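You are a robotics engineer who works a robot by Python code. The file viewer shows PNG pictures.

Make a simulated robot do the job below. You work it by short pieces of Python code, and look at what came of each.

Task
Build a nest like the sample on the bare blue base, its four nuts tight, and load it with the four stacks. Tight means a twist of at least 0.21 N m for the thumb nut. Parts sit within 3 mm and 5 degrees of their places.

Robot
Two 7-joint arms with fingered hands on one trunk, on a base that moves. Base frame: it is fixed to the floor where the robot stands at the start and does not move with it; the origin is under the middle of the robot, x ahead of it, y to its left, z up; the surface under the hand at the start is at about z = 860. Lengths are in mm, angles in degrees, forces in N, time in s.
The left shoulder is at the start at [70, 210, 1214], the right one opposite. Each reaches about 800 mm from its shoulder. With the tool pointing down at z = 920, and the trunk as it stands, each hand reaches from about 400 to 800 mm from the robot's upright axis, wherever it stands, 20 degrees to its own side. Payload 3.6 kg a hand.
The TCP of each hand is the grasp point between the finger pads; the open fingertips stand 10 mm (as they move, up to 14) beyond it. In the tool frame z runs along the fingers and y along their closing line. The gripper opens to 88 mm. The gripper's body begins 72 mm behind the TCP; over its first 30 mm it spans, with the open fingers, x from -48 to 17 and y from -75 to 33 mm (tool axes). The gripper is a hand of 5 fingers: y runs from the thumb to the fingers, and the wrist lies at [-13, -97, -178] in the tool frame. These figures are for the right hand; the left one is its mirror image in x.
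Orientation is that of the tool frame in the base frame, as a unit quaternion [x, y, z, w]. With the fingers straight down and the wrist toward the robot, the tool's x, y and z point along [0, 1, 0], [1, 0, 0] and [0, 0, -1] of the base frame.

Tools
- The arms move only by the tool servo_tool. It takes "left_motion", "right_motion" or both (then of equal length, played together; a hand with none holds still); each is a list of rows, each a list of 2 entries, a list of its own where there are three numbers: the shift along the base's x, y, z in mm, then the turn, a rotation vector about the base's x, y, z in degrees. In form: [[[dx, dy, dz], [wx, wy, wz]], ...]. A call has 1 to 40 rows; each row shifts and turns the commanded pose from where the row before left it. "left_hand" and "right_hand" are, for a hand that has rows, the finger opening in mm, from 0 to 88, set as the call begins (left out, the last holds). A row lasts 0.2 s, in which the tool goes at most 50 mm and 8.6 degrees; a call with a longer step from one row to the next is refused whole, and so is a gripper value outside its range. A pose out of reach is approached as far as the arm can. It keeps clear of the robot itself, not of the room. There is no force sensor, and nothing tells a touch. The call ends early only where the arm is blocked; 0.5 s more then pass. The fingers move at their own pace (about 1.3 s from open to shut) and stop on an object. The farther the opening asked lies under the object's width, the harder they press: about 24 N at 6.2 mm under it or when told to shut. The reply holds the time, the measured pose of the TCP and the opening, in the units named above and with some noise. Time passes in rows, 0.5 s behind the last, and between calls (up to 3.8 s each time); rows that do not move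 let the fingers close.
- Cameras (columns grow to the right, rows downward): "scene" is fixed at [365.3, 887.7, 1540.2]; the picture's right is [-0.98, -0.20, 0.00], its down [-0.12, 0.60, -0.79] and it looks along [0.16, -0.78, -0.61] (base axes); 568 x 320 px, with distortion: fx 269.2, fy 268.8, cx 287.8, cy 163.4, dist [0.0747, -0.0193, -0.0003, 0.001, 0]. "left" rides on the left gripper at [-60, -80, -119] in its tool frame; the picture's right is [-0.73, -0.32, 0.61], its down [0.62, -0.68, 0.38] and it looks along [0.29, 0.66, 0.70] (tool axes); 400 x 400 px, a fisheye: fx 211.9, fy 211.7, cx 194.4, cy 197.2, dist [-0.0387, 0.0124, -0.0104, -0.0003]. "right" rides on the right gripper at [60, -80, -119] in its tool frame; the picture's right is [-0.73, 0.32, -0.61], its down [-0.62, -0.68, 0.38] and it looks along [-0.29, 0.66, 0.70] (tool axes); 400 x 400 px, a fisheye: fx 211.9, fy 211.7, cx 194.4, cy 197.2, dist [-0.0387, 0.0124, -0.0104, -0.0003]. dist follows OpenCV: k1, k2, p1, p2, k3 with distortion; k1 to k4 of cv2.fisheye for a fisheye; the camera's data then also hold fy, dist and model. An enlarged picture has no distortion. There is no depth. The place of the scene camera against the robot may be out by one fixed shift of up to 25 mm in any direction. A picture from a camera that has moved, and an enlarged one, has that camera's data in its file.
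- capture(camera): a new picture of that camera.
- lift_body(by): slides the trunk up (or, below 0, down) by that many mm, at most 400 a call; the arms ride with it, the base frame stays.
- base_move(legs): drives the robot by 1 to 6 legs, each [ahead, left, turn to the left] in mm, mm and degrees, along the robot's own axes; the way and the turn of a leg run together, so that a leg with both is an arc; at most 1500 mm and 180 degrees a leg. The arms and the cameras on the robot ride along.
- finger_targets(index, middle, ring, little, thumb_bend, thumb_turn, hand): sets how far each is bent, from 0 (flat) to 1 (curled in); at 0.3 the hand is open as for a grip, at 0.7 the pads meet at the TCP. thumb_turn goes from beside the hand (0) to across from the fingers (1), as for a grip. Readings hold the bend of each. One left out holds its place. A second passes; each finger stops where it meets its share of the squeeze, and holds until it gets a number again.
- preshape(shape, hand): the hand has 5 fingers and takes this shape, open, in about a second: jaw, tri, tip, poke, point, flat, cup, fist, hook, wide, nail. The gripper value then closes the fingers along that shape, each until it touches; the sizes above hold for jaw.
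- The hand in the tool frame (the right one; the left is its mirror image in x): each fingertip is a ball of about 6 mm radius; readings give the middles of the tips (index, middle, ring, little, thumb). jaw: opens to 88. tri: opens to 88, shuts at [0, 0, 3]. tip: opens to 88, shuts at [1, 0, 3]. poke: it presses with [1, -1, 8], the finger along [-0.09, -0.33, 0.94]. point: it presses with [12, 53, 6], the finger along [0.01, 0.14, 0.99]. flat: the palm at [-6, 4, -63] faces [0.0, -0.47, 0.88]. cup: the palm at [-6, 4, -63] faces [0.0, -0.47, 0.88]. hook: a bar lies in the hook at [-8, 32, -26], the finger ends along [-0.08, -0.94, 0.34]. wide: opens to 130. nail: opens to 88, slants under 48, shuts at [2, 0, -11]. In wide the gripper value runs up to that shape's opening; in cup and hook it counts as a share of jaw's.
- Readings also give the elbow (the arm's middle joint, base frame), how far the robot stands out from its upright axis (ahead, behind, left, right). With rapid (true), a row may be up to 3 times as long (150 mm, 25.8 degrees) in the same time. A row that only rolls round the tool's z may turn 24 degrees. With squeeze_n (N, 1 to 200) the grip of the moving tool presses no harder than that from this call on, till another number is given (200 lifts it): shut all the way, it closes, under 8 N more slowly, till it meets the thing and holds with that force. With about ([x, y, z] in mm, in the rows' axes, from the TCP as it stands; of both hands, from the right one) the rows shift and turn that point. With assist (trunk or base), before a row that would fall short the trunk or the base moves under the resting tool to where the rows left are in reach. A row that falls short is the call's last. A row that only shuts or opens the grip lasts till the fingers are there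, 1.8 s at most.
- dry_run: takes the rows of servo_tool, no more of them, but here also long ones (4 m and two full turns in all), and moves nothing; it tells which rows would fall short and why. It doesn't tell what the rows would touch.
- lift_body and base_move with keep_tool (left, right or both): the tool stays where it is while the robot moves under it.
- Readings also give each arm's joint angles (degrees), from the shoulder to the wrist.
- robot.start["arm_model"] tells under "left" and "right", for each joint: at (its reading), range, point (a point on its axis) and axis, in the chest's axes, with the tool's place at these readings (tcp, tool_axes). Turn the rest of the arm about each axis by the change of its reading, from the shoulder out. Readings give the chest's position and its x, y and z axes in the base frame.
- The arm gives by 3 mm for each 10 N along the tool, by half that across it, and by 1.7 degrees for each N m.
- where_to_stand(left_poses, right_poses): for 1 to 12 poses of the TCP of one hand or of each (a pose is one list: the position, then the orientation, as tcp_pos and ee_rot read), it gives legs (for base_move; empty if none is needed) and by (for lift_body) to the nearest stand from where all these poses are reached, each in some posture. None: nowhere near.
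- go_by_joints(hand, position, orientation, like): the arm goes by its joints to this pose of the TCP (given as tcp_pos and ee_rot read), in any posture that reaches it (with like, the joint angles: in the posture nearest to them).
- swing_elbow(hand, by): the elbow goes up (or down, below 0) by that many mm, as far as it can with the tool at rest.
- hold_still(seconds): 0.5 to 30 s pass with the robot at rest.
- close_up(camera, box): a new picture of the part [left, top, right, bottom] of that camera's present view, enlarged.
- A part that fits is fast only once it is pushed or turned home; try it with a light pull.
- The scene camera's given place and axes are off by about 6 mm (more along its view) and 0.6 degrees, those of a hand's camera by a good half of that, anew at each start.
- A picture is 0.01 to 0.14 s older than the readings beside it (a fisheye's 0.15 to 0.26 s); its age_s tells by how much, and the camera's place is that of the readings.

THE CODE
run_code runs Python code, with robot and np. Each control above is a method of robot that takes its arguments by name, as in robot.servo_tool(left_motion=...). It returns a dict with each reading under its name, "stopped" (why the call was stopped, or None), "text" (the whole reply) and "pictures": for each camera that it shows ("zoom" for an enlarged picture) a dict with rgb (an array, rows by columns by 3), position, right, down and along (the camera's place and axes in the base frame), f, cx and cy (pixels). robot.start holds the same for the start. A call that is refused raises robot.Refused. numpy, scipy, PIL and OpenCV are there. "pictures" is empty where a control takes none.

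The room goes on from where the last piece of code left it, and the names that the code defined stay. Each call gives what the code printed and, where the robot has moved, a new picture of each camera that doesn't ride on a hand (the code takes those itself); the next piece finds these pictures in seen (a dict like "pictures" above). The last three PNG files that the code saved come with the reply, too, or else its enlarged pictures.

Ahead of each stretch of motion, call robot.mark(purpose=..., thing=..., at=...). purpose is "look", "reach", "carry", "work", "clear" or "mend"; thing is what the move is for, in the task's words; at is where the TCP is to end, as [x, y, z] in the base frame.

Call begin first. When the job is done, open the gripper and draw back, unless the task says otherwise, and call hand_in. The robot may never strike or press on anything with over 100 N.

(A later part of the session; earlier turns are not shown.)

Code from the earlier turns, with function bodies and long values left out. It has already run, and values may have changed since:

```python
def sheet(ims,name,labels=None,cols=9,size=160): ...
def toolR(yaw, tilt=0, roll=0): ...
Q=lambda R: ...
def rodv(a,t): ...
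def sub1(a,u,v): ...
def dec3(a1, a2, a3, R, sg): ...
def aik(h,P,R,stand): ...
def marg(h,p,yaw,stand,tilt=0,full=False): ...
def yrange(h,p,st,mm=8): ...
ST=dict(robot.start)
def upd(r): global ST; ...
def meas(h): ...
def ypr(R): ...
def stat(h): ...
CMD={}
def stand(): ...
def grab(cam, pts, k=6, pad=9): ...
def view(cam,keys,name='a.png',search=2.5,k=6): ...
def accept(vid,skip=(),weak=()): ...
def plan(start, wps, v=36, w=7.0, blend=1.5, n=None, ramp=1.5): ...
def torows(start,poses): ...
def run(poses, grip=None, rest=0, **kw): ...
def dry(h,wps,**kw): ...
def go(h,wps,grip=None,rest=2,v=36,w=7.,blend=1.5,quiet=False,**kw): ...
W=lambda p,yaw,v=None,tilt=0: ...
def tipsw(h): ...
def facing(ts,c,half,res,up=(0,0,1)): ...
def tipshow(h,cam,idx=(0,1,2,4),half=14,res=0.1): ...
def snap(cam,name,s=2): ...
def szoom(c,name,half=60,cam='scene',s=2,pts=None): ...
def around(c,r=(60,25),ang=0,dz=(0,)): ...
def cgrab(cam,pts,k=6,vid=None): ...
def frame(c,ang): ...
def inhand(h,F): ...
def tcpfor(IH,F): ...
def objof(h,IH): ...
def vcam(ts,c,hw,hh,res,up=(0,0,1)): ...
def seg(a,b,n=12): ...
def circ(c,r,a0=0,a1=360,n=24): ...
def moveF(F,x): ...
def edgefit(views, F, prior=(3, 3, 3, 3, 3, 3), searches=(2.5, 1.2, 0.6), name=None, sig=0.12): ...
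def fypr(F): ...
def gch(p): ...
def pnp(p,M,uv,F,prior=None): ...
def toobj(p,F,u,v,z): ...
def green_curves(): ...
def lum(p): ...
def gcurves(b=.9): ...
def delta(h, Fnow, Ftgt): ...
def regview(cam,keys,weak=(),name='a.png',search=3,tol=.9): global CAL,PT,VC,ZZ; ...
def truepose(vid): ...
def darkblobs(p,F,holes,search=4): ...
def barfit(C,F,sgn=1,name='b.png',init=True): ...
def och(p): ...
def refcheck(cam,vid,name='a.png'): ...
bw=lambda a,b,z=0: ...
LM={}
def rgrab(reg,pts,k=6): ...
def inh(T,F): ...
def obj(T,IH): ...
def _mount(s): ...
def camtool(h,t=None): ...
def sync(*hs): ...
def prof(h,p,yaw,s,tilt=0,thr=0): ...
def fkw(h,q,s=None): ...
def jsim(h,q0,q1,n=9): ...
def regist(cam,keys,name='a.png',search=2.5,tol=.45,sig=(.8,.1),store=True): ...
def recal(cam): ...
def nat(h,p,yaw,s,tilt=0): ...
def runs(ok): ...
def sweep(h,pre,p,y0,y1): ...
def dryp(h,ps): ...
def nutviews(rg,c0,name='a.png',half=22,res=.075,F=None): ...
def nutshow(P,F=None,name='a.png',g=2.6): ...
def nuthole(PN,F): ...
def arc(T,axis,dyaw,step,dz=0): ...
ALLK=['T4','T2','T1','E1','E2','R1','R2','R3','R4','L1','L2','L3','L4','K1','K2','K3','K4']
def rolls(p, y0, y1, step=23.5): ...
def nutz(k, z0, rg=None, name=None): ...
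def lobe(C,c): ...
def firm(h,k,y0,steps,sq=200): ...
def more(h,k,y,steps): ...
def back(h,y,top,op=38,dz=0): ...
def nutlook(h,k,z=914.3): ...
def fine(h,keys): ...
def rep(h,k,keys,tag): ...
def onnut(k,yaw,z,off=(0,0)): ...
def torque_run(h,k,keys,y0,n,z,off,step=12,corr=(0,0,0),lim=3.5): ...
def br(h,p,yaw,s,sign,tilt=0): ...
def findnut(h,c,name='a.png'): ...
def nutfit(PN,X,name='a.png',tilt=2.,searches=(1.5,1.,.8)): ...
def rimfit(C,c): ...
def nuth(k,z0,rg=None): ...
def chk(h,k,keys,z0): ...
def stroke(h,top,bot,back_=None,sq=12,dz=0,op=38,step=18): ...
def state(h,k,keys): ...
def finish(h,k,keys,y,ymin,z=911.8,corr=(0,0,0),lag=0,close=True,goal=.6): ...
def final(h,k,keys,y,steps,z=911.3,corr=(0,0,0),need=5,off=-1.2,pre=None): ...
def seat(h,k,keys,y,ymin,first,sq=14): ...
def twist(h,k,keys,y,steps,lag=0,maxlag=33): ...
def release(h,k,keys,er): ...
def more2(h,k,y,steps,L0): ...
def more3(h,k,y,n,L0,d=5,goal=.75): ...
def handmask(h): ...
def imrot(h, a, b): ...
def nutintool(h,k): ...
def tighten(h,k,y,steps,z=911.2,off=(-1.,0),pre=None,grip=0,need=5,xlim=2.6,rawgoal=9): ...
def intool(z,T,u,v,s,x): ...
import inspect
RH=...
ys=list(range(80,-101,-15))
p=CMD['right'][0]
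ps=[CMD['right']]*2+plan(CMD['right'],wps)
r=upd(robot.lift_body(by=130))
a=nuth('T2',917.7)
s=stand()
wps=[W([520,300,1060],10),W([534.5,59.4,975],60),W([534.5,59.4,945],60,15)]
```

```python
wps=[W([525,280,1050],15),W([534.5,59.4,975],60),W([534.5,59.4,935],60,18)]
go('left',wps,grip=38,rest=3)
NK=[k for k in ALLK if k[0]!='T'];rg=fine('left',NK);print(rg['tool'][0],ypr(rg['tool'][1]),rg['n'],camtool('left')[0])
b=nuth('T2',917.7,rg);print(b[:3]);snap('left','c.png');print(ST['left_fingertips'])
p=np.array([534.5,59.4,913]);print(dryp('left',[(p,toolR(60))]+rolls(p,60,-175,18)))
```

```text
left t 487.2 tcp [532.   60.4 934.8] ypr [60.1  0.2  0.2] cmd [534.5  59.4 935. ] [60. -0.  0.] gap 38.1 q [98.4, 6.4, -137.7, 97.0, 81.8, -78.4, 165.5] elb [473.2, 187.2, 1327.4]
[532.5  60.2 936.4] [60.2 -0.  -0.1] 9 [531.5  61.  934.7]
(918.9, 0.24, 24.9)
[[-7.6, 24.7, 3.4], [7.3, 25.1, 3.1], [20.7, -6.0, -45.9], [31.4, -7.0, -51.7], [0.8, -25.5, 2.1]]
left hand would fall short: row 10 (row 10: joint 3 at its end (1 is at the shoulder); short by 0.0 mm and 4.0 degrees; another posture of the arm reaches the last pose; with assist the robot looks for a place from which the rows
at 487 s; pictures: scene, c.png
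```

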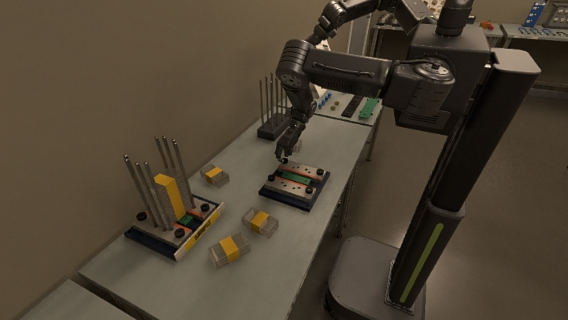

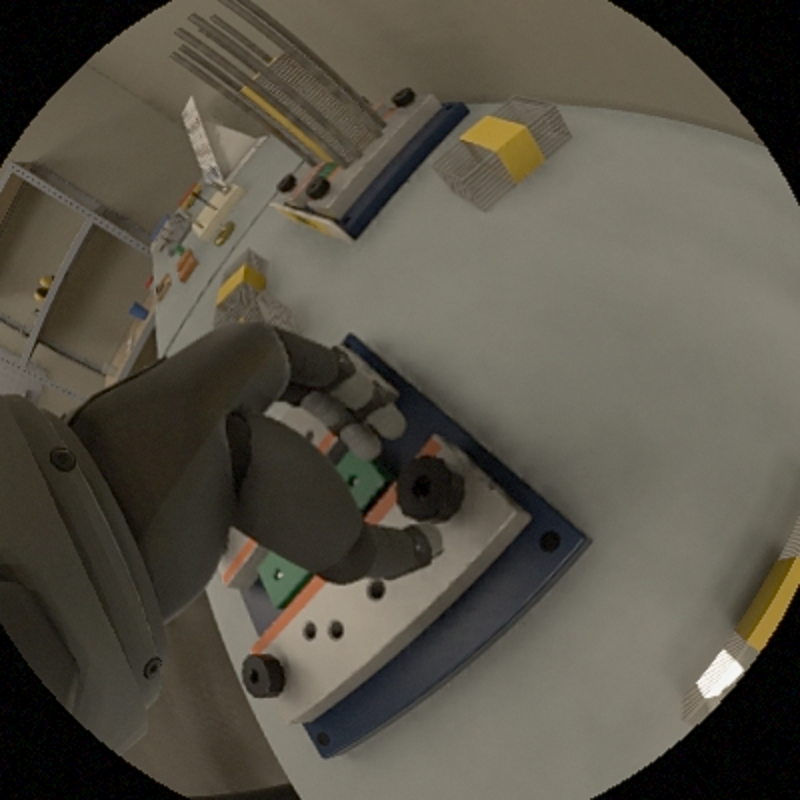

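```python
CMD['left']=(np.array([532.2,60.4,935.2]),toolR(60.1))
p=np.array([534.5,59.4,913])
for top,bot,st in[(60,-175,14),(60,-175,10),(60,-175,22),(60,-160,18),(60,-140,18),(60,-120,18)]:
    ps=[(p,toolR(60))]+rolls(p,top,bot,st);r=robot.dry_run(left_motion=torows(CMD['left'],ps));print(top,bot,st,len(ps),r['text'][:330])
s=stand()
for y in range(60,-181,-30):
    m,q,E=br('left',p,y,s,-1);print(y,round(m),q.round(0),E.round(0))
prof('left',p,-90,s,thr=-5)
```

```text
60 -175 14 19 left hand would fall short: row 12 (row 12: joint 3 at its end (1 is at the shoulder); short by 0.0 mm and 7.0 degrees; another posture of the arm reaches the last pose; with assist the robot looks for a place from which the rows are in reach)
left fingertips at the last pose, as now bent (base frame): [[511.0, 64.0, 910.0], [51
60 -175 10 26 left hand would fall short: row 16 (row 16: joint 3 at its end (1 is at the shoulder); short by 1.0 mm and 3.0 degrees; another posture of the arm reaches the last pose; with assist the robot looks for a place from which the rows are in reach)
left fingertips at the last pose, as now bent (base frame): [[511.0, 64.0, 910.0], [51
60 -175 22 13 left hand would fall short: row 9 (row 9: joint 3 at its end (1 is at the shoulder); short by 0.0 mm and 21.0 degrees; another posture of the arm reaches the last pose; with assist the robot looks for a place from which the rows are in reach)
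left fingertips at the last pose, as now bent (base frame): [[511.0, 64.0, 910.0], [512
60 -160 18 15 left hand would fall short: row 10 (row 10: joint 3 at its end (1 is at the shoulder); short by 0.0 mm and 5.0 degrees; another posture of the arm reaches the last pose; with assist the robot looks for a place from which the rows are in reach)
left fingertips at the last pose, as now bent (base frame): [[511.0, 57.0, 910.0], [51
60 -140 18 14 every row is in reach
left fingertips at the last pose, as now bent (base frame): [[513.0, 49.0, 910.0], [522.0, 38.0, 910.0], [555.0, 47.0, 959.0], [562.0, 40.0, 965.0], [556.0, 76.0, 911.0]]
60 -120 18 12 every row is in reach
left fingertips at the last pose, as now bent (base frame): [[518.0, 41.0, 910.0], [530.0, 34.0, 910.0], [558.0, 54.0, 959.0], [567.0, 50.0, 965.0], [550.0, 82.0, 911.0]]
60 6 [  96.    4. -141.   93.   82.  -75.  165.] [ 471.  172. 1313.]
30 7 [  94.   12. -138.  105.   56.  -74.  152.] [ 479.  217. 1306.]
0 12 [  89.   27. -132.  112.   32.  -69.  126.] [ 475.  293. 1279.]
-30 28 [  76.   43. -116.  113.   22.  -53.   86.] [ 443.  374. 1234.]
-60 36 [ 60.  50. -93. 108.  46. -37.  27.] [ 408.  409. 1194.]
-90 47 [  68.   47. -100.   97.   94.  -34.  -36.] [ 427.  393. 1214.]
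-120 34 [  78.   38. -111.   84.  126.  -47.  -83.] [ 455.  348. 1238.]
-150 18 [  85.   25. -125.   71.  142.  -63. -116.] [ 475.  282. 1261.]
-180 7 [  89.   12. -138.   62.  147.  -74. -141.] [ 477.  213. 1276.]
   2 0 [ 60.  47. -88.  97. -92.  40. 144.] 28 [ 414.  398. 1189.]
   2 8 [  68.   47. -100.   97.  -86.   34.  144.] 28 [ 427.  393. 1214.]
   2 16 [  76.   45. -111.   97.  -80.   28.  142.] 29 [ 439.  385. 1238.]
   2 24 [  84.   43. -122.   97.  -72.   22.  139.] 25 [ 449.  373. 1262.]
   2 32 [  90.   39. -131.   97.  -59.   16.  131.] 15 [ 458.  357. 1284.]
   2 40 [  95.   35. -140.   97.  -38.   12.  114.] 7 [ 465.  339. 1304.]
   2 48 [  99.   31. -148.   97.   -1.   10.   83.] 0 [ 471.  318. 1323.]
   2 296 [  17.   18.  -17.   97. -127.   86.  127.] -4 [ 301.  303. 1030.]
   2 304 [  19.   24.  -23.   97. -122.   81.  130.] 0 [ 313.  326. 1042.]
   2 312 [  22.   29.  -30.   97. -118.   75.  133.] 5 [ 327.  346. 1057.]
   2 320 [  26.   34.  -37.   97. -113.   70.  136.] 11 [ 341.  363. 1074.]
   2 328 [  30.   38.  -46.   97. -109.   64.  138.] 16 [ 355.  377. 1094.]
   2 336 [  36.   42.  -55.   97. -105.   58.  140.] 22 [ 370.  388. 1116.]
   2 344 [  43.   45.  -65.   97. -101.   52.  142.] 28 [ 385.  395. 1139.]
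   2 352 [ 51.  47. -76.  97. -96.  46. 143.] 28 [ 400.  398. 1164.]
   3 0 [ 60.  47. -88.  97.  88. -40. -36.] 40 [ 414.  398. 1189.]
   3 8 [  68.   47. -100.   97.   94.  -34.  -36.] 47 [ 427.  393. 1214.]
   3 16 [  76.   45. -111.   97.  100.  -28.  -38.] 35 [ 439.  385. 1238.]
   3 24 [  84.   43. -122.   97.  108.  -22.  -41.] 25 [ 449.  373. 1262.]
   3 32 [  90.   39. -131.   97.  121.  -16.  -49.] 15 [ 458.  357. 1284.]
   3 40 [  95.   35. -140.   97.  142.  -12.  -66.] 7 [ 465.  339. 1304.]
   3 52 [ 101.   28. -151.   97. -161.  -10. -115.] -4 [ 473.  306. 1331.]
   3 300 [ 18.  21. -20.  97.  56. -83. -52.] -2 [ 307.  314. 1035.]
   3 308 [ 20.  26. -27.  97.  60. -78. -48.] 2 [ 320.  336. 1049.]
   3 316 [ 24.  31. -34.  97.  65. -73. -45.] 8 [ 334.  355. 1065.]
   3 324 [ 28.  36. -41.  97.  69. -67. -43.] 14 [ 348.  371. 1084.]
   3 332 [ 33.  40. -50.  97.  73. -61. -41.] 19 [ 363.  383. 1105.]
   3 340 [ 40.  43. -60.  97.  77. -55. -39.] 25 [ 378.  392. 1128.]
   3 348 [ 47.  46. -71.  97.  81. -49. -37.] 31 [ 392.  397. 1152.]
   3 356 [ 55.  47. -82.  97.  86. -43. -36.] 37 [ 407.  399. 1176.]
at 487 s; pictures: scene
```

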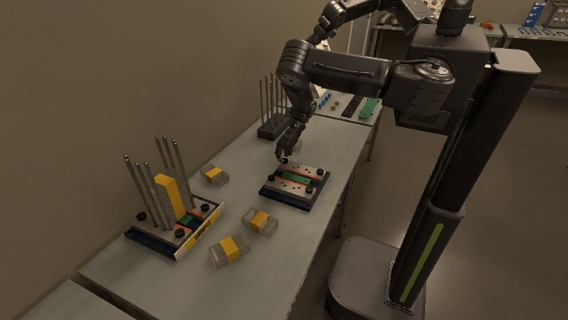

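```python
h='left';p=np.array([534.5,59.4,913.6])
run({h:[(p+[0,0,12],toolR(60)),(p+[0,0,3],toolR(60)),(p,toolR(60))]},rest=2);q,ph,dP=nutintool(h,'T2');print(camtool(h)[0],'nut in tool',q,ph,dP)
rg=fine(h,NK); print(rg['tool'][0],rg['n']); b=nuth('T2',917.7,rg); print(b[:3])
szoom([534.5,59.4,913],'a.png',40,'left');szoom([534.5,59.4,913],'b.png',40)
```

```text
[533.4  59.6 913.4] nut in tool [ 0.6 -1.1  0. ] 25.516234515322267 [-2.2 -0.4  0. ]
[535.   59.3 914.2] 7
(918.67, 0.07, 24.4)
at 488 s; pictures: scene, a.png, b.png
```

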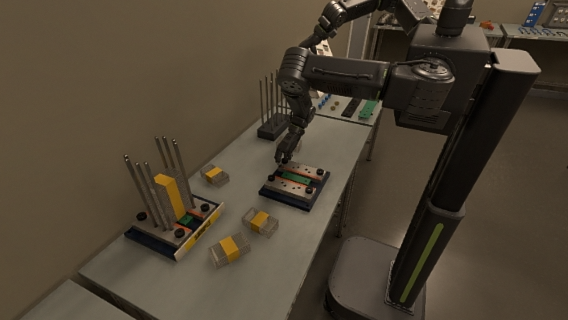

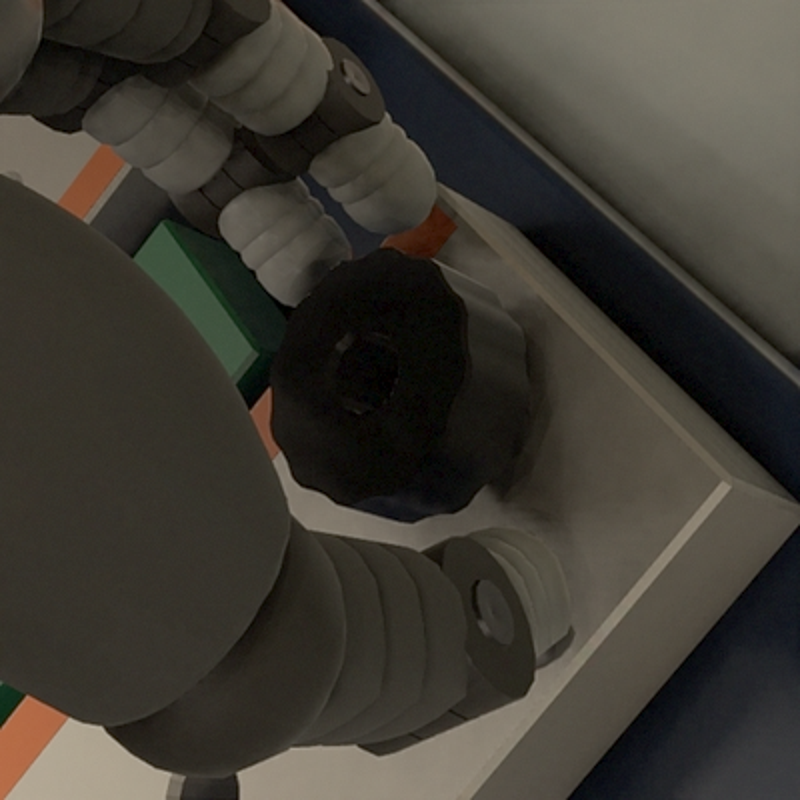

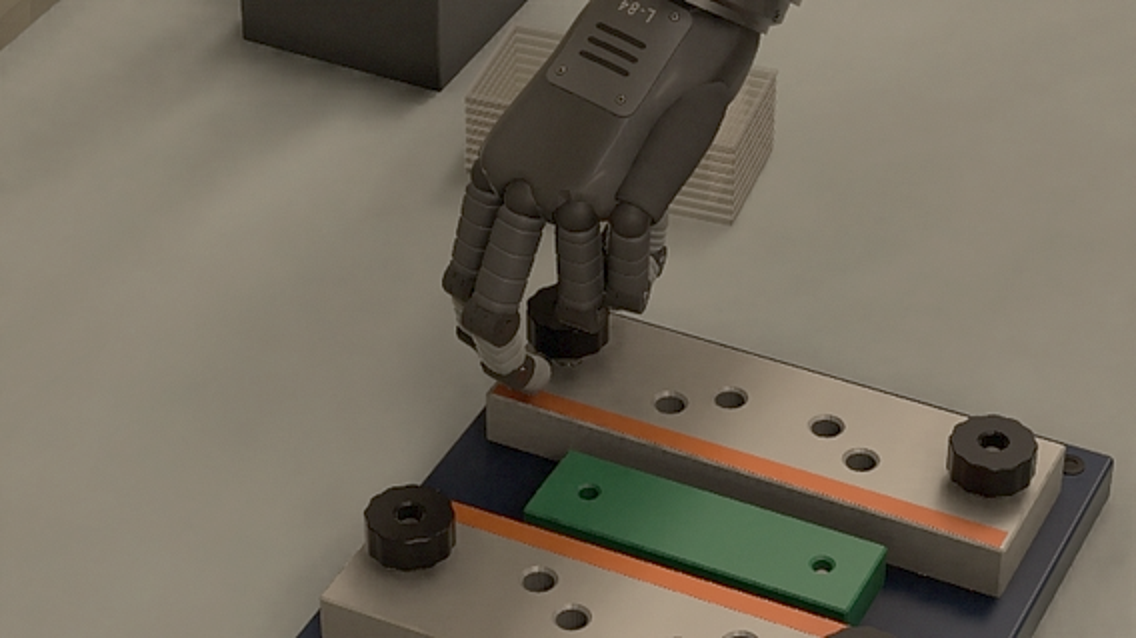

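```python
robot.mark(purpose='work',thing='thumb nut',at=[534.5,59.4,913])
run({h:[CMD[h]]},{h:0},squeeze_n=12);print(ST['left_finger_gap'],ST['left_fingertips'])
p=CMD[h][0];run({h:rolls(p,60,-40,14)},rest=1);stat(h)
for bot in(-140,-160,-175,-190):
    print(bot,dryp(h,rolls(p,-40,bot,16)))
print(chk(h,'T2',NK,917.3) and '')
```

```text
24.6 [[-6.7, 16.6, 2.9], [6.4, 16.6, 2.8], [21.1, -6.2, -48.4], [30.0, -7.3, -53.8], [-0.5, -18.6, 1.5]]
left t 492.1 tcp [535.5  59.7 913.8] ypr [-40.2   0.2   0.2] cmd [534.5  59.4 913.6] [-40.  -0.   0.] gap 19.6 q [84.4, 41.7, -126.0, 112.4, 20.9, -41.6, 84.9] elb [450.4, 369.3, 1265.8]
-140 every row is in reach
-160 every row is in reach
-175 every row is in reach
-190 every row is in reach
tool err [ 0.5 -0.5  0.5] z 914.1 hand (917.78, 0.01, 23.2) scene (917.37, 0.06, 22.1)
at 492 s; pictures: scene, 2047_zoom.png, 2048_zoom.png, 2050_zoom.png
```

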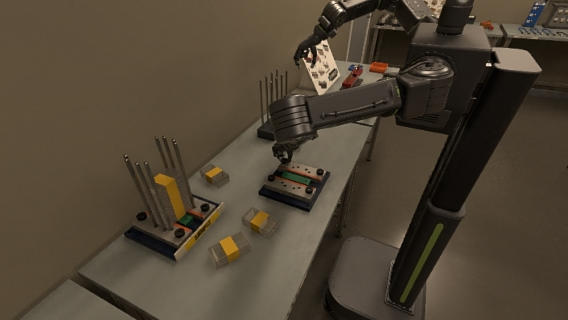

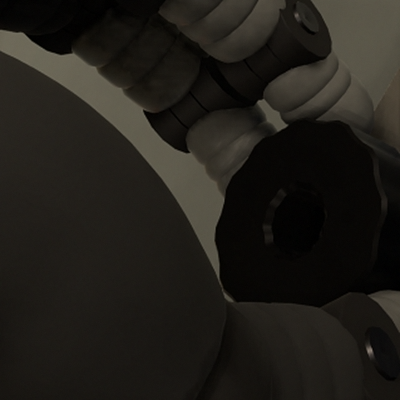

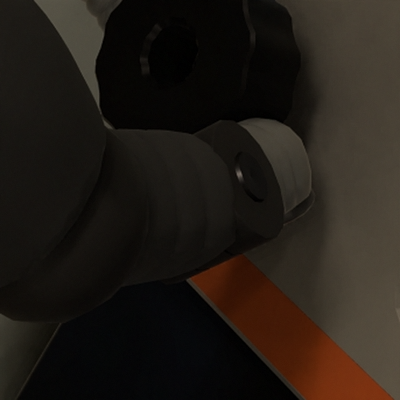

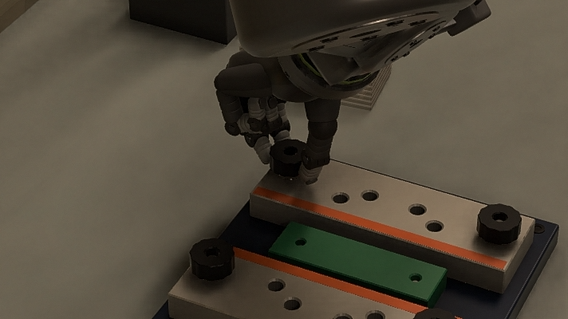

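```python
p=CMD[h][0];run({h:rolls(p,-40,-180,17)},rest=0);stat(h)
print(dryp(h,rolls(p,-180,55,21)))
back(h,-180,55,38,-.2);stat(h)
ims=chk(h,'T2',NK,916.8)
print(dryp(h,rolls(CMD[h][0],55,-180,17)))
sheet(ims,'a.png',size=300)
```

```text
left t 495.4 tcp [535.5  60.  913.4] ypr [180.    0.2   0.3] cmd [534.5  59.4 913.6] [-180.   -0.    0.] gap 20.3 q [82.1, 17.6, -121.2, 62.2, 130.8, -80.2, -134.4] elb [474.0, 242.5, 1248.0]
every row is in reach
left t 498.4 tcp [538.6  59.6 914.3] ypr [-78.9   0.3  -0. ] cmd [534.5  59.4 913.4] [55. -0.  0.] gap 39.0 q [100.0, 31.6, -148.2, 101.4, 121.4, 1.0, -32.1] elb [469.6, 322.5, 1326.8]
tool err [ 2.6 -0.8  0.1] z 913.5 hand (916.93, 0.26, 29.0) scene (916.77, 0.07, 29.7)
left hand would fall short: row 10, 11, 12, 13, 14, 15 (row 10: joint 6, 7 at its end (1 is at the shoulder); short by 1.0 mm and 5.0 degrees; another posture of the arm reaches the last pose; with assist the robot looks for a pla
at 498 s; pictures: scene, a.png
```

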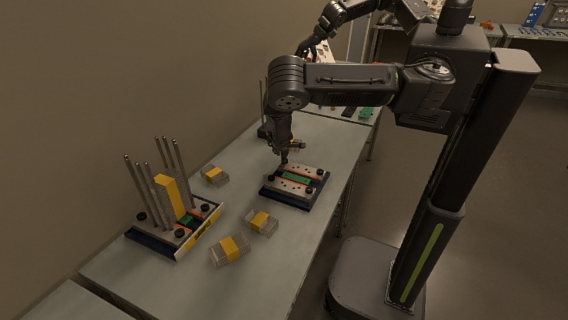

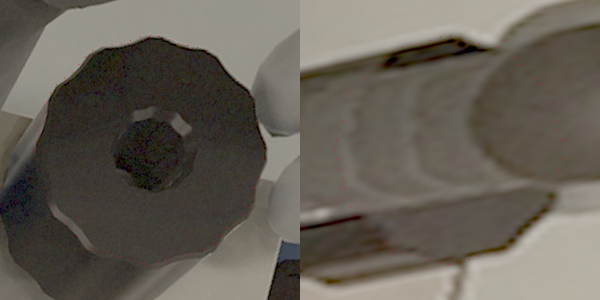

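```python
r=upd(robot.swing_elbow(hand='left',by=-115));print(r['text'][:400]);sync(h);stat(h)
rg=fine(h,NK);print(rg['tool'][0],ypr(rg['tool'][1]))
p=np.array([534.5,59.4,913.2]);y=ypr(CMD[h][1])[0]
print(dryp(h,[(p,toolR(y))]+rolls(p,y,55,21)))
for st in(14,18):print(dryp(h,[(p,toolR(y))]+rolls(p,y,55,21)+rolls(p,55,-170,st)))
```

```text
time: 498.9
left_tcp_pos: [538.6, 59.5, 914.3]
left_ee_rot: [0.995, 0.096, 0.001, 0.002]
left_finger_gap: 39.0
left_shape: tri
left_bend: [0.52, 0.52, 0.95, 0.96, 0.51, 1.0]
left_fingertips: [[-8.2, 25.0, 2.9], [6.7, 26.2, 2.7], [20.7, -5.8, -47.3], [30.3, -6.5, -51.4], [0.2, -26.2, 1.2]]
left_joint angles: [100.0, 31.5, -148.3, 101.4, 121.4, 0.9, -32.2]
left_elbow: [468.3, 322.7, 1328.2]
left han
left t 498.9 tcp [538.6  59.5 914.3] ypr [-79.    0.2   0.1] cmd [538.5  58.  913.5] [-79.1   0.3   0.1] gap 39.0 q [100.0, 31.5, -148.3, 101.4, 121.4, 0.9, -32.2] elb [468.3, 322.7, 1328.2]
[537.   59.2 913.6] [-79.   -0.2   0.4]
left hand would fall short: row 1, 2, 3, 4, 5, 6, 7, 8, 9 (row 1: joint 3 at its end (1 is at the shoulder); short by 4.0 mm and 0.0 degrees; another posture of the arm reaches the last pose; with assist the robot looks for a plac
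left hand would fall short: row 1, 2, 3, 4, 5, 6, 7, 8, 9, 10, 11, 12, 13, 14, 15, 16, 17, 18, 19, 20 (row 1: joint 3 at its end (1 is at the shoulder); short by 4.0 mm and 0.0 degrees; another posture of the arm reaches the last 
left hand would fall short: row 1, 2, 3, 4, 5, 6, 7, 8, 9, 10, 11, 12, 13, 14, 15, 16, 17 (row 1: joint 3 at its end (1 is at the shoulder); short by 4.0 mm and 0.0 degrees; another posture of the arm reaches the last pose; with a
at 499 s; pictures: scene, 2078_zoom.png, 2079_zoom.png, 2080_zoom.png
```

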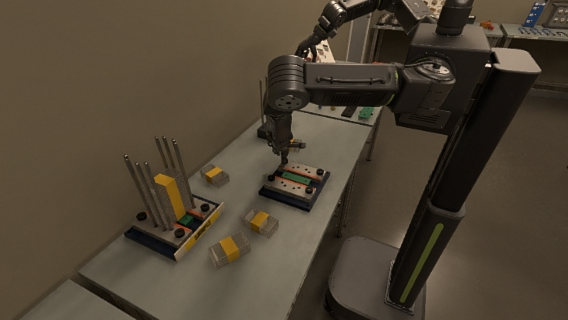

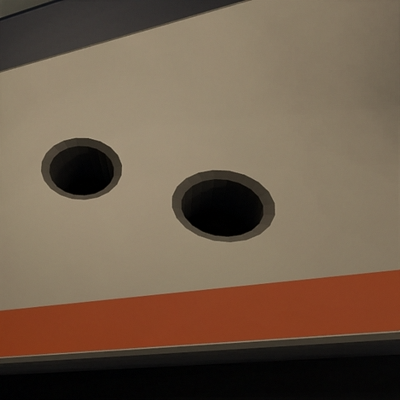

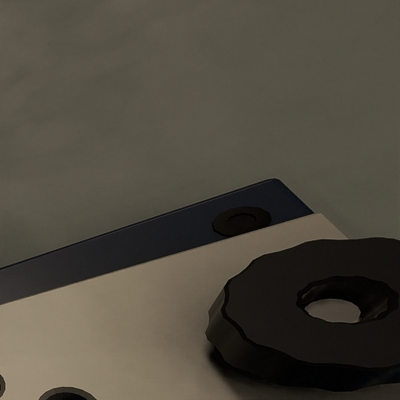

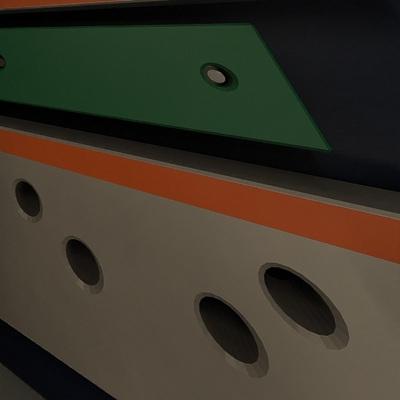

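```python
print(r['text'][400:1400])
s=stand();p0=CMD[h][0]
for y in(-120,-100,-90,-79,-70,-60,-40):
    q,mg,E=aik(h,p0,toolR(y),s);i=[j for j in range(len(q)) if abs(E[j,2]-1320)<9 and q[j,2]<0 and q[j,1]>0 and E[j,0]>400];print(y,[q[j].round(0).tolist() for j in i])
for y in(-130,-110,-100,-90,-70,-60,-40): print(y,dryp(h,rolls(p0,-79,y,10))[:170])
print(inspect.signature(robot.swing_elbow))
```

```text
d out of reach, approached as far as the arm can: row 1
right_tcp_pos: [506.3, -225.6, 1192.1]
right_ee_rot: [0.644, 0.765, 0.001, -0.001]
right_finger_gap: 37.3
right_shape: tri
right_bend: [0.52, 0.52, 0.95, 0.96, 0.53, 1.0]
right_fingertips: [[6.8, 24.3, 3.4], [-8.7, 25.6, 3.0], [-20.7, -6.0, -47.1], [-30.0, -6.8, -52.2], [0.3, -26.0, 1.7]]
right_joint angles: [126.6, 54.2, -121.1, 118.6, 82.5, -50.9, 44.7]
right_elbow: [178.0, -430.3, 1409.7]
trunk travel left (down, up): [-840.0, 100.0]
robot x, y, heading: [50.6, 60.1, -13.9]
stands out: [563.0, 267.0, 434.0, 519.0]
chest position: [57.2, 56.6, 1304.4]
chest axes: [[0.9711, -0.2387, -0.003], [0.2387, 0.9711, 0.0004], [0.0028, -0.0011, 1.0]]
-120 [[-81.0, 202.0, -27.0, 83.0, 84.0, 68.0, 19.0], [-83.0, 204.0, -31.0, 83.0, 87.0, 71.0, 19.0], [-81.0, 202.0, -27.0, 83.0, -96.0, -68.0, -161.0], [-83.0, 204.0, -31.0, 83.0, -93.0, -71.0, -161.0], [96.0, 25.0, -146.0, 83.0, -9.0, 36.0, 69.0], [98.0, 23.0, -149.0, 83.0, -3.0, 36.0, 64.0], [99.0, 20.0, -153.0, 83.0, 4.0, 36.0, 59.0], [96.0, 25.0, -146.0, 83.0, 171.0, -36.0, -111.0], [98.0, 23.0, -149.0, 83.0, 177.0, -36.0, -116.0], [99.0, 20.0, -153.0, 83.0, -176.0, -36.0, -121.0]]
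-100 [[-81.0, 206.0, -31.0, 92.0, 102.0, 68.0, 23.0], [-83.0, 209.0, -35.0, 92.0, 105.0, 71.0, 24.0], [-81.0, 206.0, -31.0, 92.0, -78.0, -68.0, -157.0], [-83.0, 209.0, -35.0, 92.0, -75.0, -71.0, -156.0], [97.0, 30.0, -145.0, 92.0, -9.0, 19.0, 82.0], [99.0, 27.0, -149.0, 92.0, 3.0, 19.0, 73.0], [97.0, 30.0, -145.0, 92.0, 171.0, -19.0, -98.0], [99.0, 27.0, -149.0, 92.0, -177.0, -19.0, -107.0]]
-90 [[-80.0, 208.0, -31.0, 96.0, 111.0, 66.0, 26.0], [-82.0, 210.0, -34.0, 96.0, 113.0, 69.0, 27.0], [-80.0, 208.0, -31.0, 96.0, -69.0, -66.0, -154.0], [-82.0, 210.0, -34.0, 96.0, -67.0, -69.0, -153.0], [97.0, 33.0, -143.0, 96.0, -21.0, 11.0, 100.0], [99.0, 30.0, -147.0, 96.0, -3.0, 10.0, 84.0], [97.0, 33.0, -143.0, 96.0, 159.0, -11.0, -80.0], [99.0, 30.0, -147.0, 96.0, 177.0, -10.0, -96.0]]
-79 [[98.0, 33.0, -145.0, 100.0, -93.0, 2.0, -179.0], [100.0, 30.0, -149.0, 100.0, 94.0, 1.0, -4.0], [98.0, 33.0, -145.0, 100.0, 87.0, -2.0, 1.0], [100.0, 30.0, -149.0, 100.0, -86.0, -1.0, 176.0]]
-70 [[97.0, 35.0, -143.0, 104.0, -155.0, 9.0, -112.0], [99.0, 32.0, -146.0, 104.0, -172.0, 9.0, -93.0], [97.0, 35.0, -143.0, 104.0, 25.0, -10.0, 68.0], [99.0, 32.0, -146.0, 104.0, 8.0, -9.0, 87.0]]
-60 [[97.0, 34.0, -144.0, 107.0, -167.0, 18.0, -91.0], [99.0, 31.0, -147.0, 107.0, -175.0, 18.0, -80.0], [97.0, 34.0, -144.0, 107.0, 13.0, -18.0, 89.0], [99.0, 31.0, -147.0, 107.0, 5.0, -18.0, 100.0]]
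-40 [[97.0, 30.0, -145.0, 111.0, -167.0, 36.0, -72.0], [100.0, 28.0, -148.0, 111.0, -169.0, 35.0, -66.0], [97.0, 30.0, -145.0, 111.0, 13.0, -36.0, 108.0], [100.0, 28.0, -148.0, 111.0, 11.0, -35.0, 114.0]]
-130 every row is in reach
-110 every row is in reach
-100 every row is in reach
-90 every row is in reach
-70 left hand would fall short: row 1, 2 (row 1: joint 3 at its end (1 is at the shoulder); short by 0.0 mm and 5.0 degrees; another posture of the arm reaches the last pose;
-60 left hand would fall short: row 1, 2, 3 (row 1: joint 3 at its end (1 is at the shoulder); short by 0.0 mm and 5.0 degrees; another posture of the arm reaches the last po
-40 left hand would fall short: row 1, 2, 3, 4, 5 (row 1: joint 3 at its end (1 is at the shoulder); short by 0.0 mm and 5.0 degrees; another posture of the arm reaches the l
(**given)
at 499 s; pictures: scene
```

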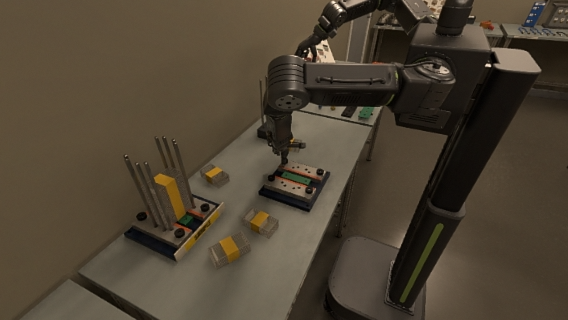

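```python
robot.mark(purpose='mend',thing='thumb nut',at=[534.5,59.4,913.2])
CMD[h]=(np.array([537.5,59.1,913.6]),toolR(-79))
p=np.array([534.5,59.4,913.2]);ps=[(CMD[h][0],toolR(-86)),((CMD[h][0]+p)/2,toolR(-94)),(p,toolR(-102))];print(dryp(h,ps))
run({h:ps},rest=0);stat(h)
r=upd(robot.swing_elbow(hand='left',by=-100));print(r['text'].split('left_elbow')[1][:200]);stat(h)
rg=fine(h,NK);print(rg['tool'][0],ypr(rg['tool'][1]));print(dryp(h,rolls(p,-102,55,21)))
```

```text
every row is in reach
left t 500.4 tcp [534.5  60.1 913.6] ypr [-102.     0.4    0.2] cmd [534.5  59.4 913.2] [-102.   -0.    0.] gap 39.0 q [81.6, 41.9, -118.0, 92.5, 121.4, -30.6, -64.0] elb [452.5, 368.5, 1255.7]
: [400.5, 386.8, 1152.9]
right_tcp_pos: [506.2, -225.2, 1192.3]
right_ee_rot: [0.644, 0.765, 0.001, -0.001]
right_finger_gap: 37.3
right_shape: tri
right_bend: [0.52, 0.52, 0.95, 0.96, 0.53, 1.0]
righ
left t 501.9 tcp [534.4  59.8 913.1] ypr [-102.     0.5    0. ] cmd [534.5  59.4 913.2] [-102.   -0.    0.] gap 39.0 q [49.2, 43.8, -71.4, 92.3, 90.6, -54.5, -53.9] elb [400.5, 386.8, 1152.9]
[532.9  57.8 913.2] [-101.9   -0.    -0. ]
every row is in reach
at 502 s; pictures: scene, 2101_zoom.png, 2102_zoom.png, 2103_zoom.png
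```

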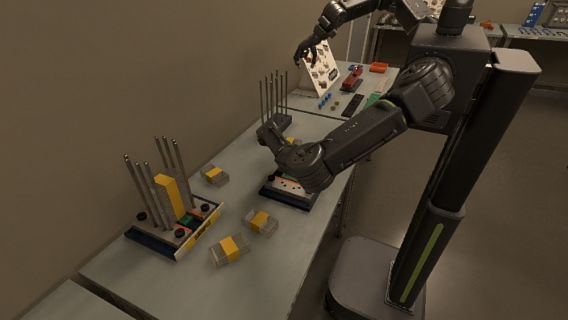

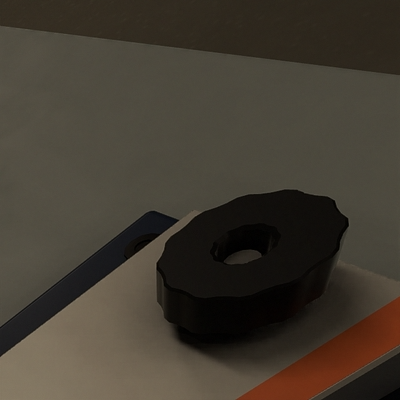

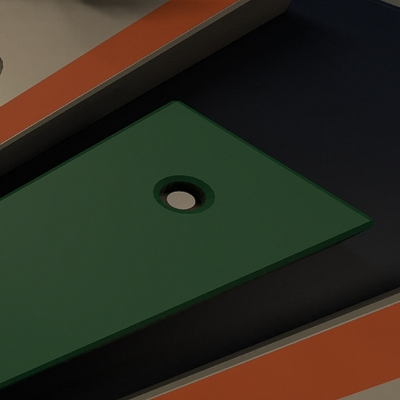

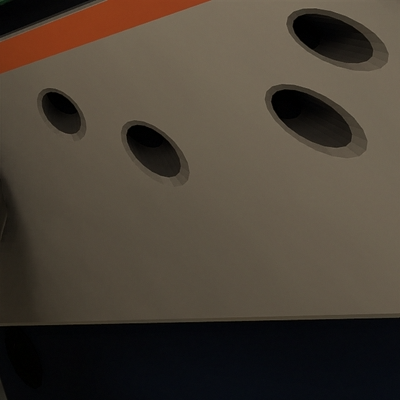

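```python
robot.mark(purpose='work',thing='thumb nut',at=[534.5,59.4,913])
CMD[h]=(np.array([533.6,58.6,913.2]),CMD[h][1]);p=np.array([534.5,59.4,913.2])
run({h:rolls(p,-102,55,21)},rest=2);stat(h);ims=chk(h,'T2',NK,916.8)
assert abs(ypr(camtool(h)[1])[0]-55)<2
stroke(h,55,-150,None,step=17);stat(h)
print(dryp(h,rolls(p,-150,55,18)));sheet(ims,'a.png',size=300)
```

```text
left t 505.6 tcp [536.5  59.9 912.5] ypr [54.8  0.3 -0. ] cmd [534.5  59.4 913.2] [55. -0.  0.] gap 39.0 q [92.5, 8.9, -134.6, 95.8, 72.9, -80.9, 162.7] elb [477.7, 198.1, 1295.0]
tool err [-0.4 -1.7  1.7] z 914.9 hand (918.59, 0.38, 0.2) scene (916.84, 0.19, 0.3)
gap 22.1 20.2 end err [-1.9  0.1  0.4] t 510.0
left t 510.0 tcp [534.   60.7 912.7] ypr [-79.3   0.5   0.1] cmd [534.5  59.4 913.2] [-150.   -0.    0.] gap 20.2 q [98.5, 33.0, -146.3, 101.7, 29.8, -1.1, 57.6] elb [465.1, 333.2, 1320.9]
left hand would fall short: row 11, 12, 13 (row 11: joint 3, 7 at its end (1 is at the shoulder); short by 2.0 mm and 9.0 degrees; another posture of the arm reaches the last pose; with assist the robot looks for a place from whic
at 510 s; pictures: scene, a.png
```

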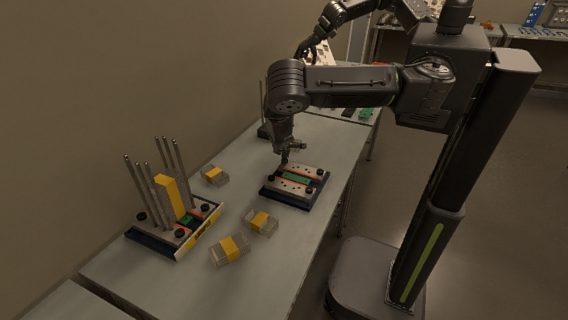

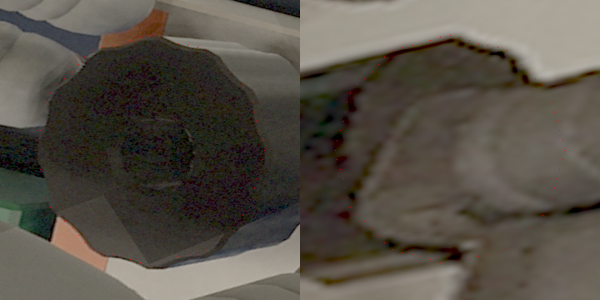

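```python
def yawnow(h): return ypr(camtool(h)[1])[0]
y=yawnow(h);CMD[h]=(CMD[h][0],toolR(y));p=CMD[h][0]
ps=[(p,toolR(y-7)),(p,toolR(y-15))]+rolls(p,y-15,-165,16)[1:];print(dryp(h,ps));run({h:ps},rest=0);stat(h)
print(dryp(h,rolls(p,-165,-115,16)))
back(h,-165,-115,38,0);stat(h)
ims=chk(h,'T2',NK,916.2)
for st in(14,18,21):print(st,dryp(h,rolls(p,-115,55,st)))
sheet(ims,'a.png',size=300)
```

```text
every row is in reach
left t 512.9 tcp [533.2  59.8 913.6] ypr [-164.8    0.5    0.1] cmd [534.5  59.4 913.2] [-165.   -0.    0.] gap 19.4 q [78.2, 23.7, -113.3, 65.6, -51.8, 76.0, 58.4] elb [471.8, 273.1, 1234.4]
every row is in reach
left t 516.2 tcp [535.2  60.6 913.8] ypr [-114.8    0.3    0.2] cmd [534.5  59.4 913.2] [-115.   -0.    0.] gap 38.8 q [80.2, 39.2, -115.9, 86.5, -51.9, 40.6, 99.4] elb [454.2, 354.4, 1251.9]
tool err [-0.6  1.2  0.8] z 914.0 hand (916.78, 0.22, 22.4) scene (916.01, 0.04, 22.7)
14 every row is in reach
18 every row is in reach
21 every row is in reach
at 516 s; pictures: scene, a.png
```

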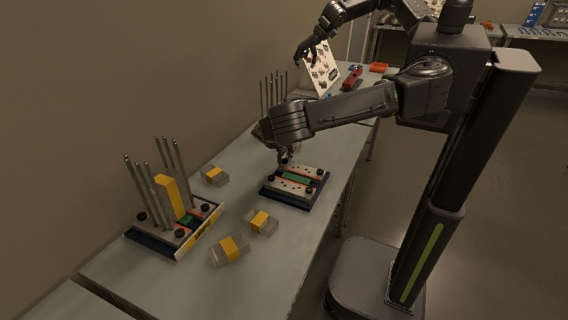

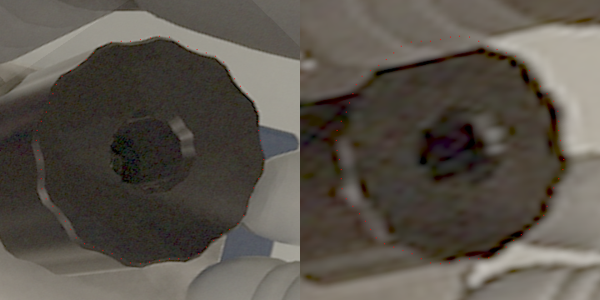

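```python
def ylist(p,ys): return [(np.array(p,float),toolR(y)) for y in ys]
p=CMD[h][0]+[0.3,-.4,-.3]
ps=ylist(p,[-107,-96,-87,-79,-71,-62,-48,-29,-9,11,31,46,54]);ps[0]=(p,toolR(-108));print(dryp(h,[(p,toolR(-115))]+ps))
run({h:[(p,toolR(-115))]+ps},rest=1);stat(h)
ps=ylist(p,[46,30,12,-6,-24,-42,-57,-69,-79,-89,-101,-117,-135,-153,-165]);print(dryp(h,ps))
```

```text
every row is in reach
left t 521.0 tcp [534.4  60.  912.6] ypr [54.1  0.1  0.4] cmd [534.8  59.  912.9] [54. -0.  0.] gap 38.6 q [91.4, 9.1, -134.3, 95.2, 71.9, -80.8, 161.7] elb [476.3, 199.0, 1295.1]
every row is in reach
at 521 s; pictures: scene
```

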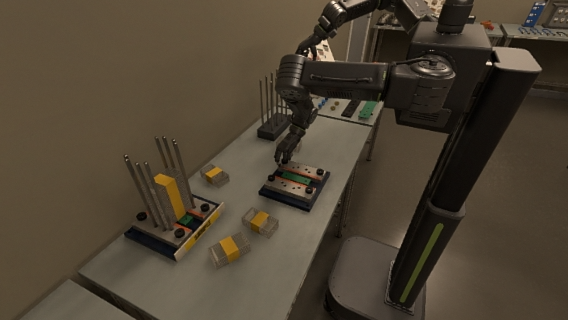

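```python
FW=[46,30,12,-6,-24,-42,-56,-65,-72,-79,-86,-94,-104,-119,-137,-155,-165]
BK=[-165,-155,-136,-117,-104,-95,-87,-79,-71,-62,-48,-29,-9,11,31,46,54]
def fwd(h,ys):
    run({h:[CMD[h]]},{h:0},squeeze_n=12);p=CMD[h][0];run({h:ylist(p,ys)},rest=0);y=yawnow(h);ok=abs((y-ys[-1]+180)%360-180)<3;stat(h)
    if not ok: CMD[h]=(p,toolR(y));print('SHORT')
    return ok
def bwd(h,ys,dz=-.3):
    p=CMD[h][0]+[0,0,dz];run({h:[CMD[h]]+ylist(p,ys)},{h:38},rest=1);y=yawnow(h);ok=abs((y-ys[-1]+180)%360-180)<3;stat(h)
    if not ok: CMD[h]=(p,toolR(y));print('SHORT')
    return ok
if fwd(h,FW):
    ims=chk(h,'T2',NK,915.3);print(dryp(h,ylist(CMD[h][0],BK)))
    bwd(h,BK);ims+=chk(h,'T2',NK,915.3);sheet(ims,'a.png',size=300)
```

```text
left t 526.4 tcp [536.1  61.5 912.5] ypr [-164.8    0.4   -0.1] cmd [534.8  59.  912.9] [-165.   -0.    0.] gap 18.9 q [83.7, 20.3, -125.6, 64.7, -40.7, 71.5, 53.4] elb [477.2, 258.7, 1259.7]
tool err [-0.   1.2  0. ] z 912.9 hand (916.27, 0.33, 17.3) scene (915.23, 0.18, 17.7)
every row is in reach
left t 532.0 tcp [535.1  58.5 912.4] ypr [54.   0.5  0.2] cmd [534.8  59.  912.6] [54. -0.  0.] gap 38.4 q [92.2, 8.6, -135.0, 95.5, 72.4, -80.6, 162.2] elb [475.0, 198.1, 1297.8]
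tool err [0.3 0.1 0.5] z 913.1 hand (916.51, 0.36, 18.1) scene (915.52, 0.32, 17.7)
at 532 s; pictures: scene, a.png
```

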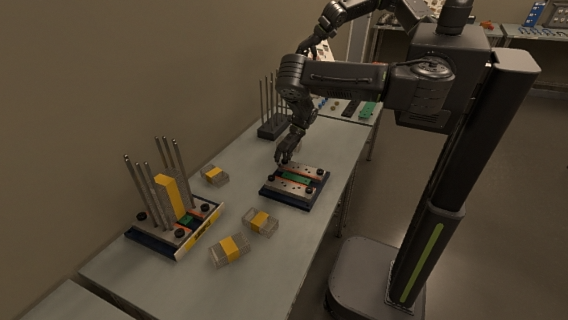

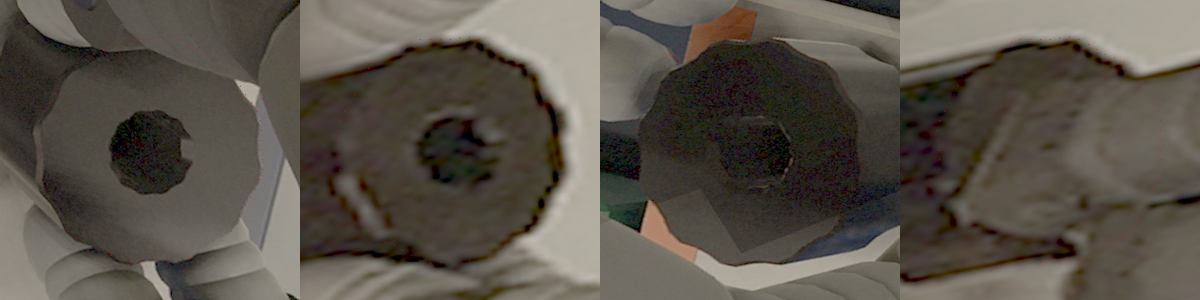

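```python
ims=[]
for z0 in(914.5,913.8):
    if not fwd(h,FW): break
    ims+=chk(h,'T2',NK,z0)
    if not bwd(h,BK,-.3): break
ims+=chk(h,'T2',NK,z0)
sheet(ims,'a.png',size=220)
```

```text
left t 537.6 tcp [536.   62.  911.9] ypr [-164.8    0.3   -0. ] cmd [534.8  59.  912.6] [-165.   -0.    0.] gap 21.2 q [84.4, 20.5, -125.9, 65.4, -40.4, 71.3, 53.6] elb [474.1, 258.3, 1260.2]
tool err [0.  1.4 0.7] z 913.3 hand (916.25, 0.51, 13.9) scene (914.49, 0.17, 15.5)
left t 542.7 tcp [535.2  58.9 911.9] ypr [54.1  0.2  0.4] cmd [534.8  59.  912.3] [54. -0.  0.] gap 38.2 q [91.5, 9.0, -134.4, 95.1, 72.1, -80.8, 161.7] elb [476.0, 198.7, 1294.1]
left t 548.3 tcp [535.   60.8 910.6] ypr [-164.6    0.7    0.2] cmd [534.8  59.  912.3] [-165.   -0.    0.] gap 20.9 q [83.2, 20.7, -124.9, 64.9, -41.2, 71.5, 53.5] elb [475.6, 259.5, 1260.4]
tool err [-0.9  2.7 -0.4] z 911.9 hand (914.71, 0.39, 6.7) scene (913.69, 0.14, 6.6)
left t 553.5 tcp [535.6  59.2 911.4] ypr [54.3  0.3  0.3] cmd [534.8  59.  912. ] [54. -0.  0.] gap 38.6 q [91.0, 8.8, -134.6, 94.7, 71.7, -80.6, 162.0] elb [475.2, 196.7, 1296.0]
tool err [0.  0.4 2.2] z 914.2 hand (915.17, 0.26, 6.2) scene (913.61, 0.03, 5.2)
at 553 s; pictures: scene, a.png
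```

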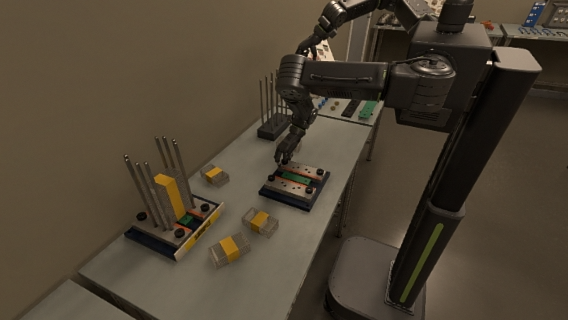

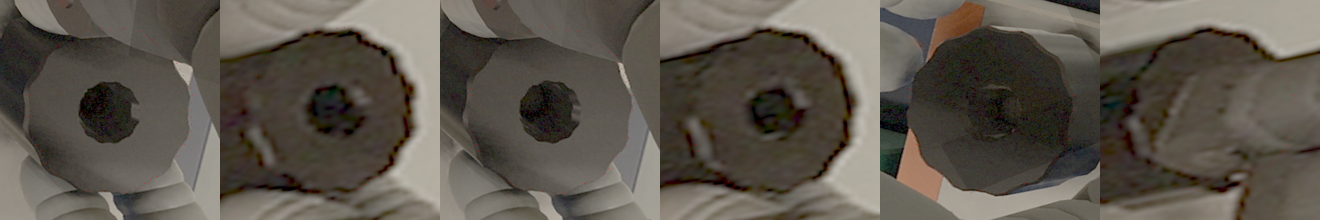

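```python
y,lag=seat(h,'T2',NK,54,-54,72);stat(h);print(nuth('T2',913.3)[:3])
```

```text
y -18 lobe 25.1 miss 1.1 lag 0.0 [-0.5  0.2 -1.9] [-1.1, -18.6, 1.9]
y -36 lobe 7.3 miss 0.2 lag 0.0 [-0.9  0.5 -0.2] [0.4, -17.3, 0.8]
y -54 lobe 16.4 miss -2.9 lag 0.0 [-1.4  0.6 -0.3] [1.8, -18.1, 2.1]
left t 559.0 tcp [535.1  58.9 911.1] ypr [-53.6   0.3   0.1] cmd [534.8  59.  912. ] [-54.  -0.   0.] gap 21.0 q [86.2, 42.4, -128.5, 109.3, 24.8, -28.8, 70.8] elb [450.3, 374.8, 1274.0]
(913.37, 0.01, 13.1)
at 559 s; pictures: scene, a.png
```

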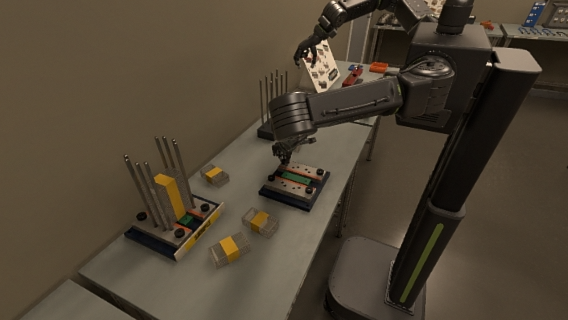

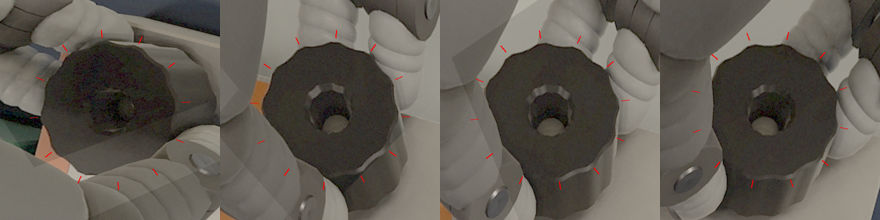

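```python
r=upd(robot.swing_elbow(hand='left',by=-55));stat(h)
def seat2(h,k,y,ymin,d0=16):
    p0=CMD[h][0];L0,im=nutlook(h,k,913.8);L0=L0[0];ims=[im];lag=0
    while y>ymin:
        d=min(d0,y-ymin);run({h:ylist(p0,[y-d/2,y-d])},rest=1);y-=d;L,im=nutlook(h,k,913.8);L=L[0];ims.append(im);miss=(L-(L0-d)+5)%30-5;L0=L
        lag=lag+miss if(miss>3 or lag>3) else 0;print('y',y,round(yawnow(h),1),'lobe',L,'miss %.1f lag %.1f'%(miss,lag),camtool(h)[0]-p0,ST[h+'_fingertips'][4])
        if lag>9: break
    sheet(ims[-8:],'a.png',cols=8,size=220);return y,lag
y,lag=seat2(h,'T2',-54,-150);stat(h);print(nuth('T2',913.3)[:3])
```

```text
left t 560.1 tcp [535.1  59.  911.2] ypr [-53.7   0.1   0.2] cmd [534.8  59.  912. ] [-54.  -0.   0.] gap 21.0 q [68.6, 48.5, -105.5, 109.1, 35.2, -36.1, 47.3] elb [421.0, 401.7, 1218.9]
y -70 -69.8 lobe 0.2 miss 1.2 lag 0.0 [-0.9  0.4 -0.9] [1.8, -17.7, 1.5]
y -86 -85.8 lobe 14.5 miss 0.3 lag 0.0 [-0.3  0.2 -0.3] [1.8, -17.7, 1.5]
y -102 -101.7 lobe 28.5 miss 0.0 lag 0.0 [-0.1 -0.1 -0.6] [-0.7, -17.0, 1.5]
y -118 -117.9 lobe 13.5 miss 1.0 lag 0.0 [-0.6 -0.9  0.7] [1.0, -17.9, 1.3]
y -134 -133.9 lobe 24.0 miss -3.5 lag 0.0 [-1.  -1.1 -0.2] [2.2, -16.3, 2.1]
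y -150 -149.7 lobe 13.3 miss 5.3 lag 5.3 [-0.8 -0.3  0.4] [-1.4, -17.5, 2.2]
left t 570.7 tcp [534.4  59.5 911. ] ypr [-149.7    0.7    0.1] cmd [534.8  59.  912. ] [-150.   -0.    0.] gap 18.3 q [73.8, 29.6, -105.0, 70.4, 123.8, -70.3, -108.1] elb [459.3, 306.7, 1221.0]
(913.09, 0.07, 11.5)
at 571 s; pictures: scene, a.png
```

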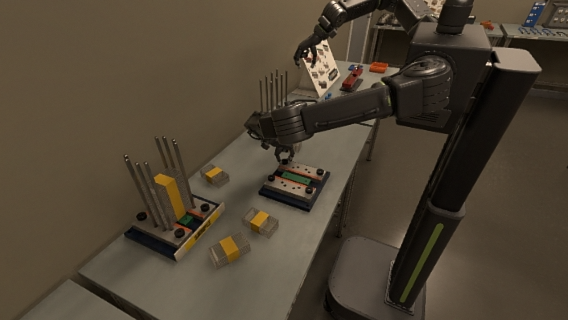

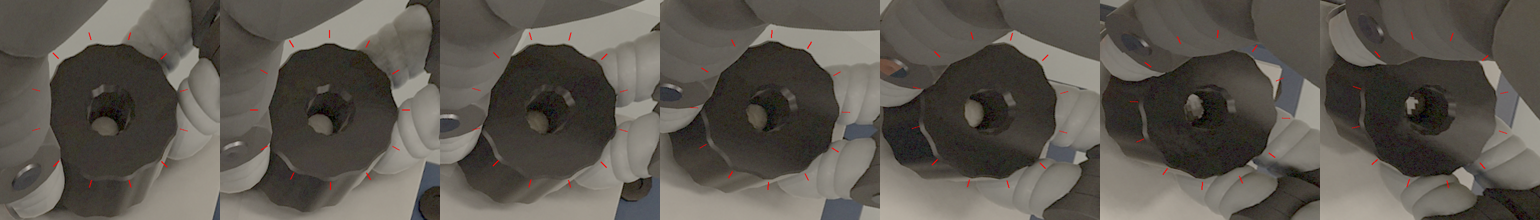

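```python
y,lag=seat2(h,'T2',-150,-166);stat(h);print(nuth('T2',913.3)[:3])
```

```text
y -166 -165.9 lobe 25.8 miss -1.5 lag 0.0 [-0.5 -1.   0.5] [0.0, -16.1, 2.6]
left t 571.9 tcp [536.2  58.6 912.4] ypr [-165.8    0.6    0. ] cmd [534.8  59.  912. ] [-166.   -0.    0.] gap 18.0 q [77.4, 23.4, -111.8, 64.7, 126.9, -77.4, -122.0] elb [467.8, 271.3, 1234.6]
(912.92, 0.03, 24.6)
at 572 s; pictures: scene, a.png
```

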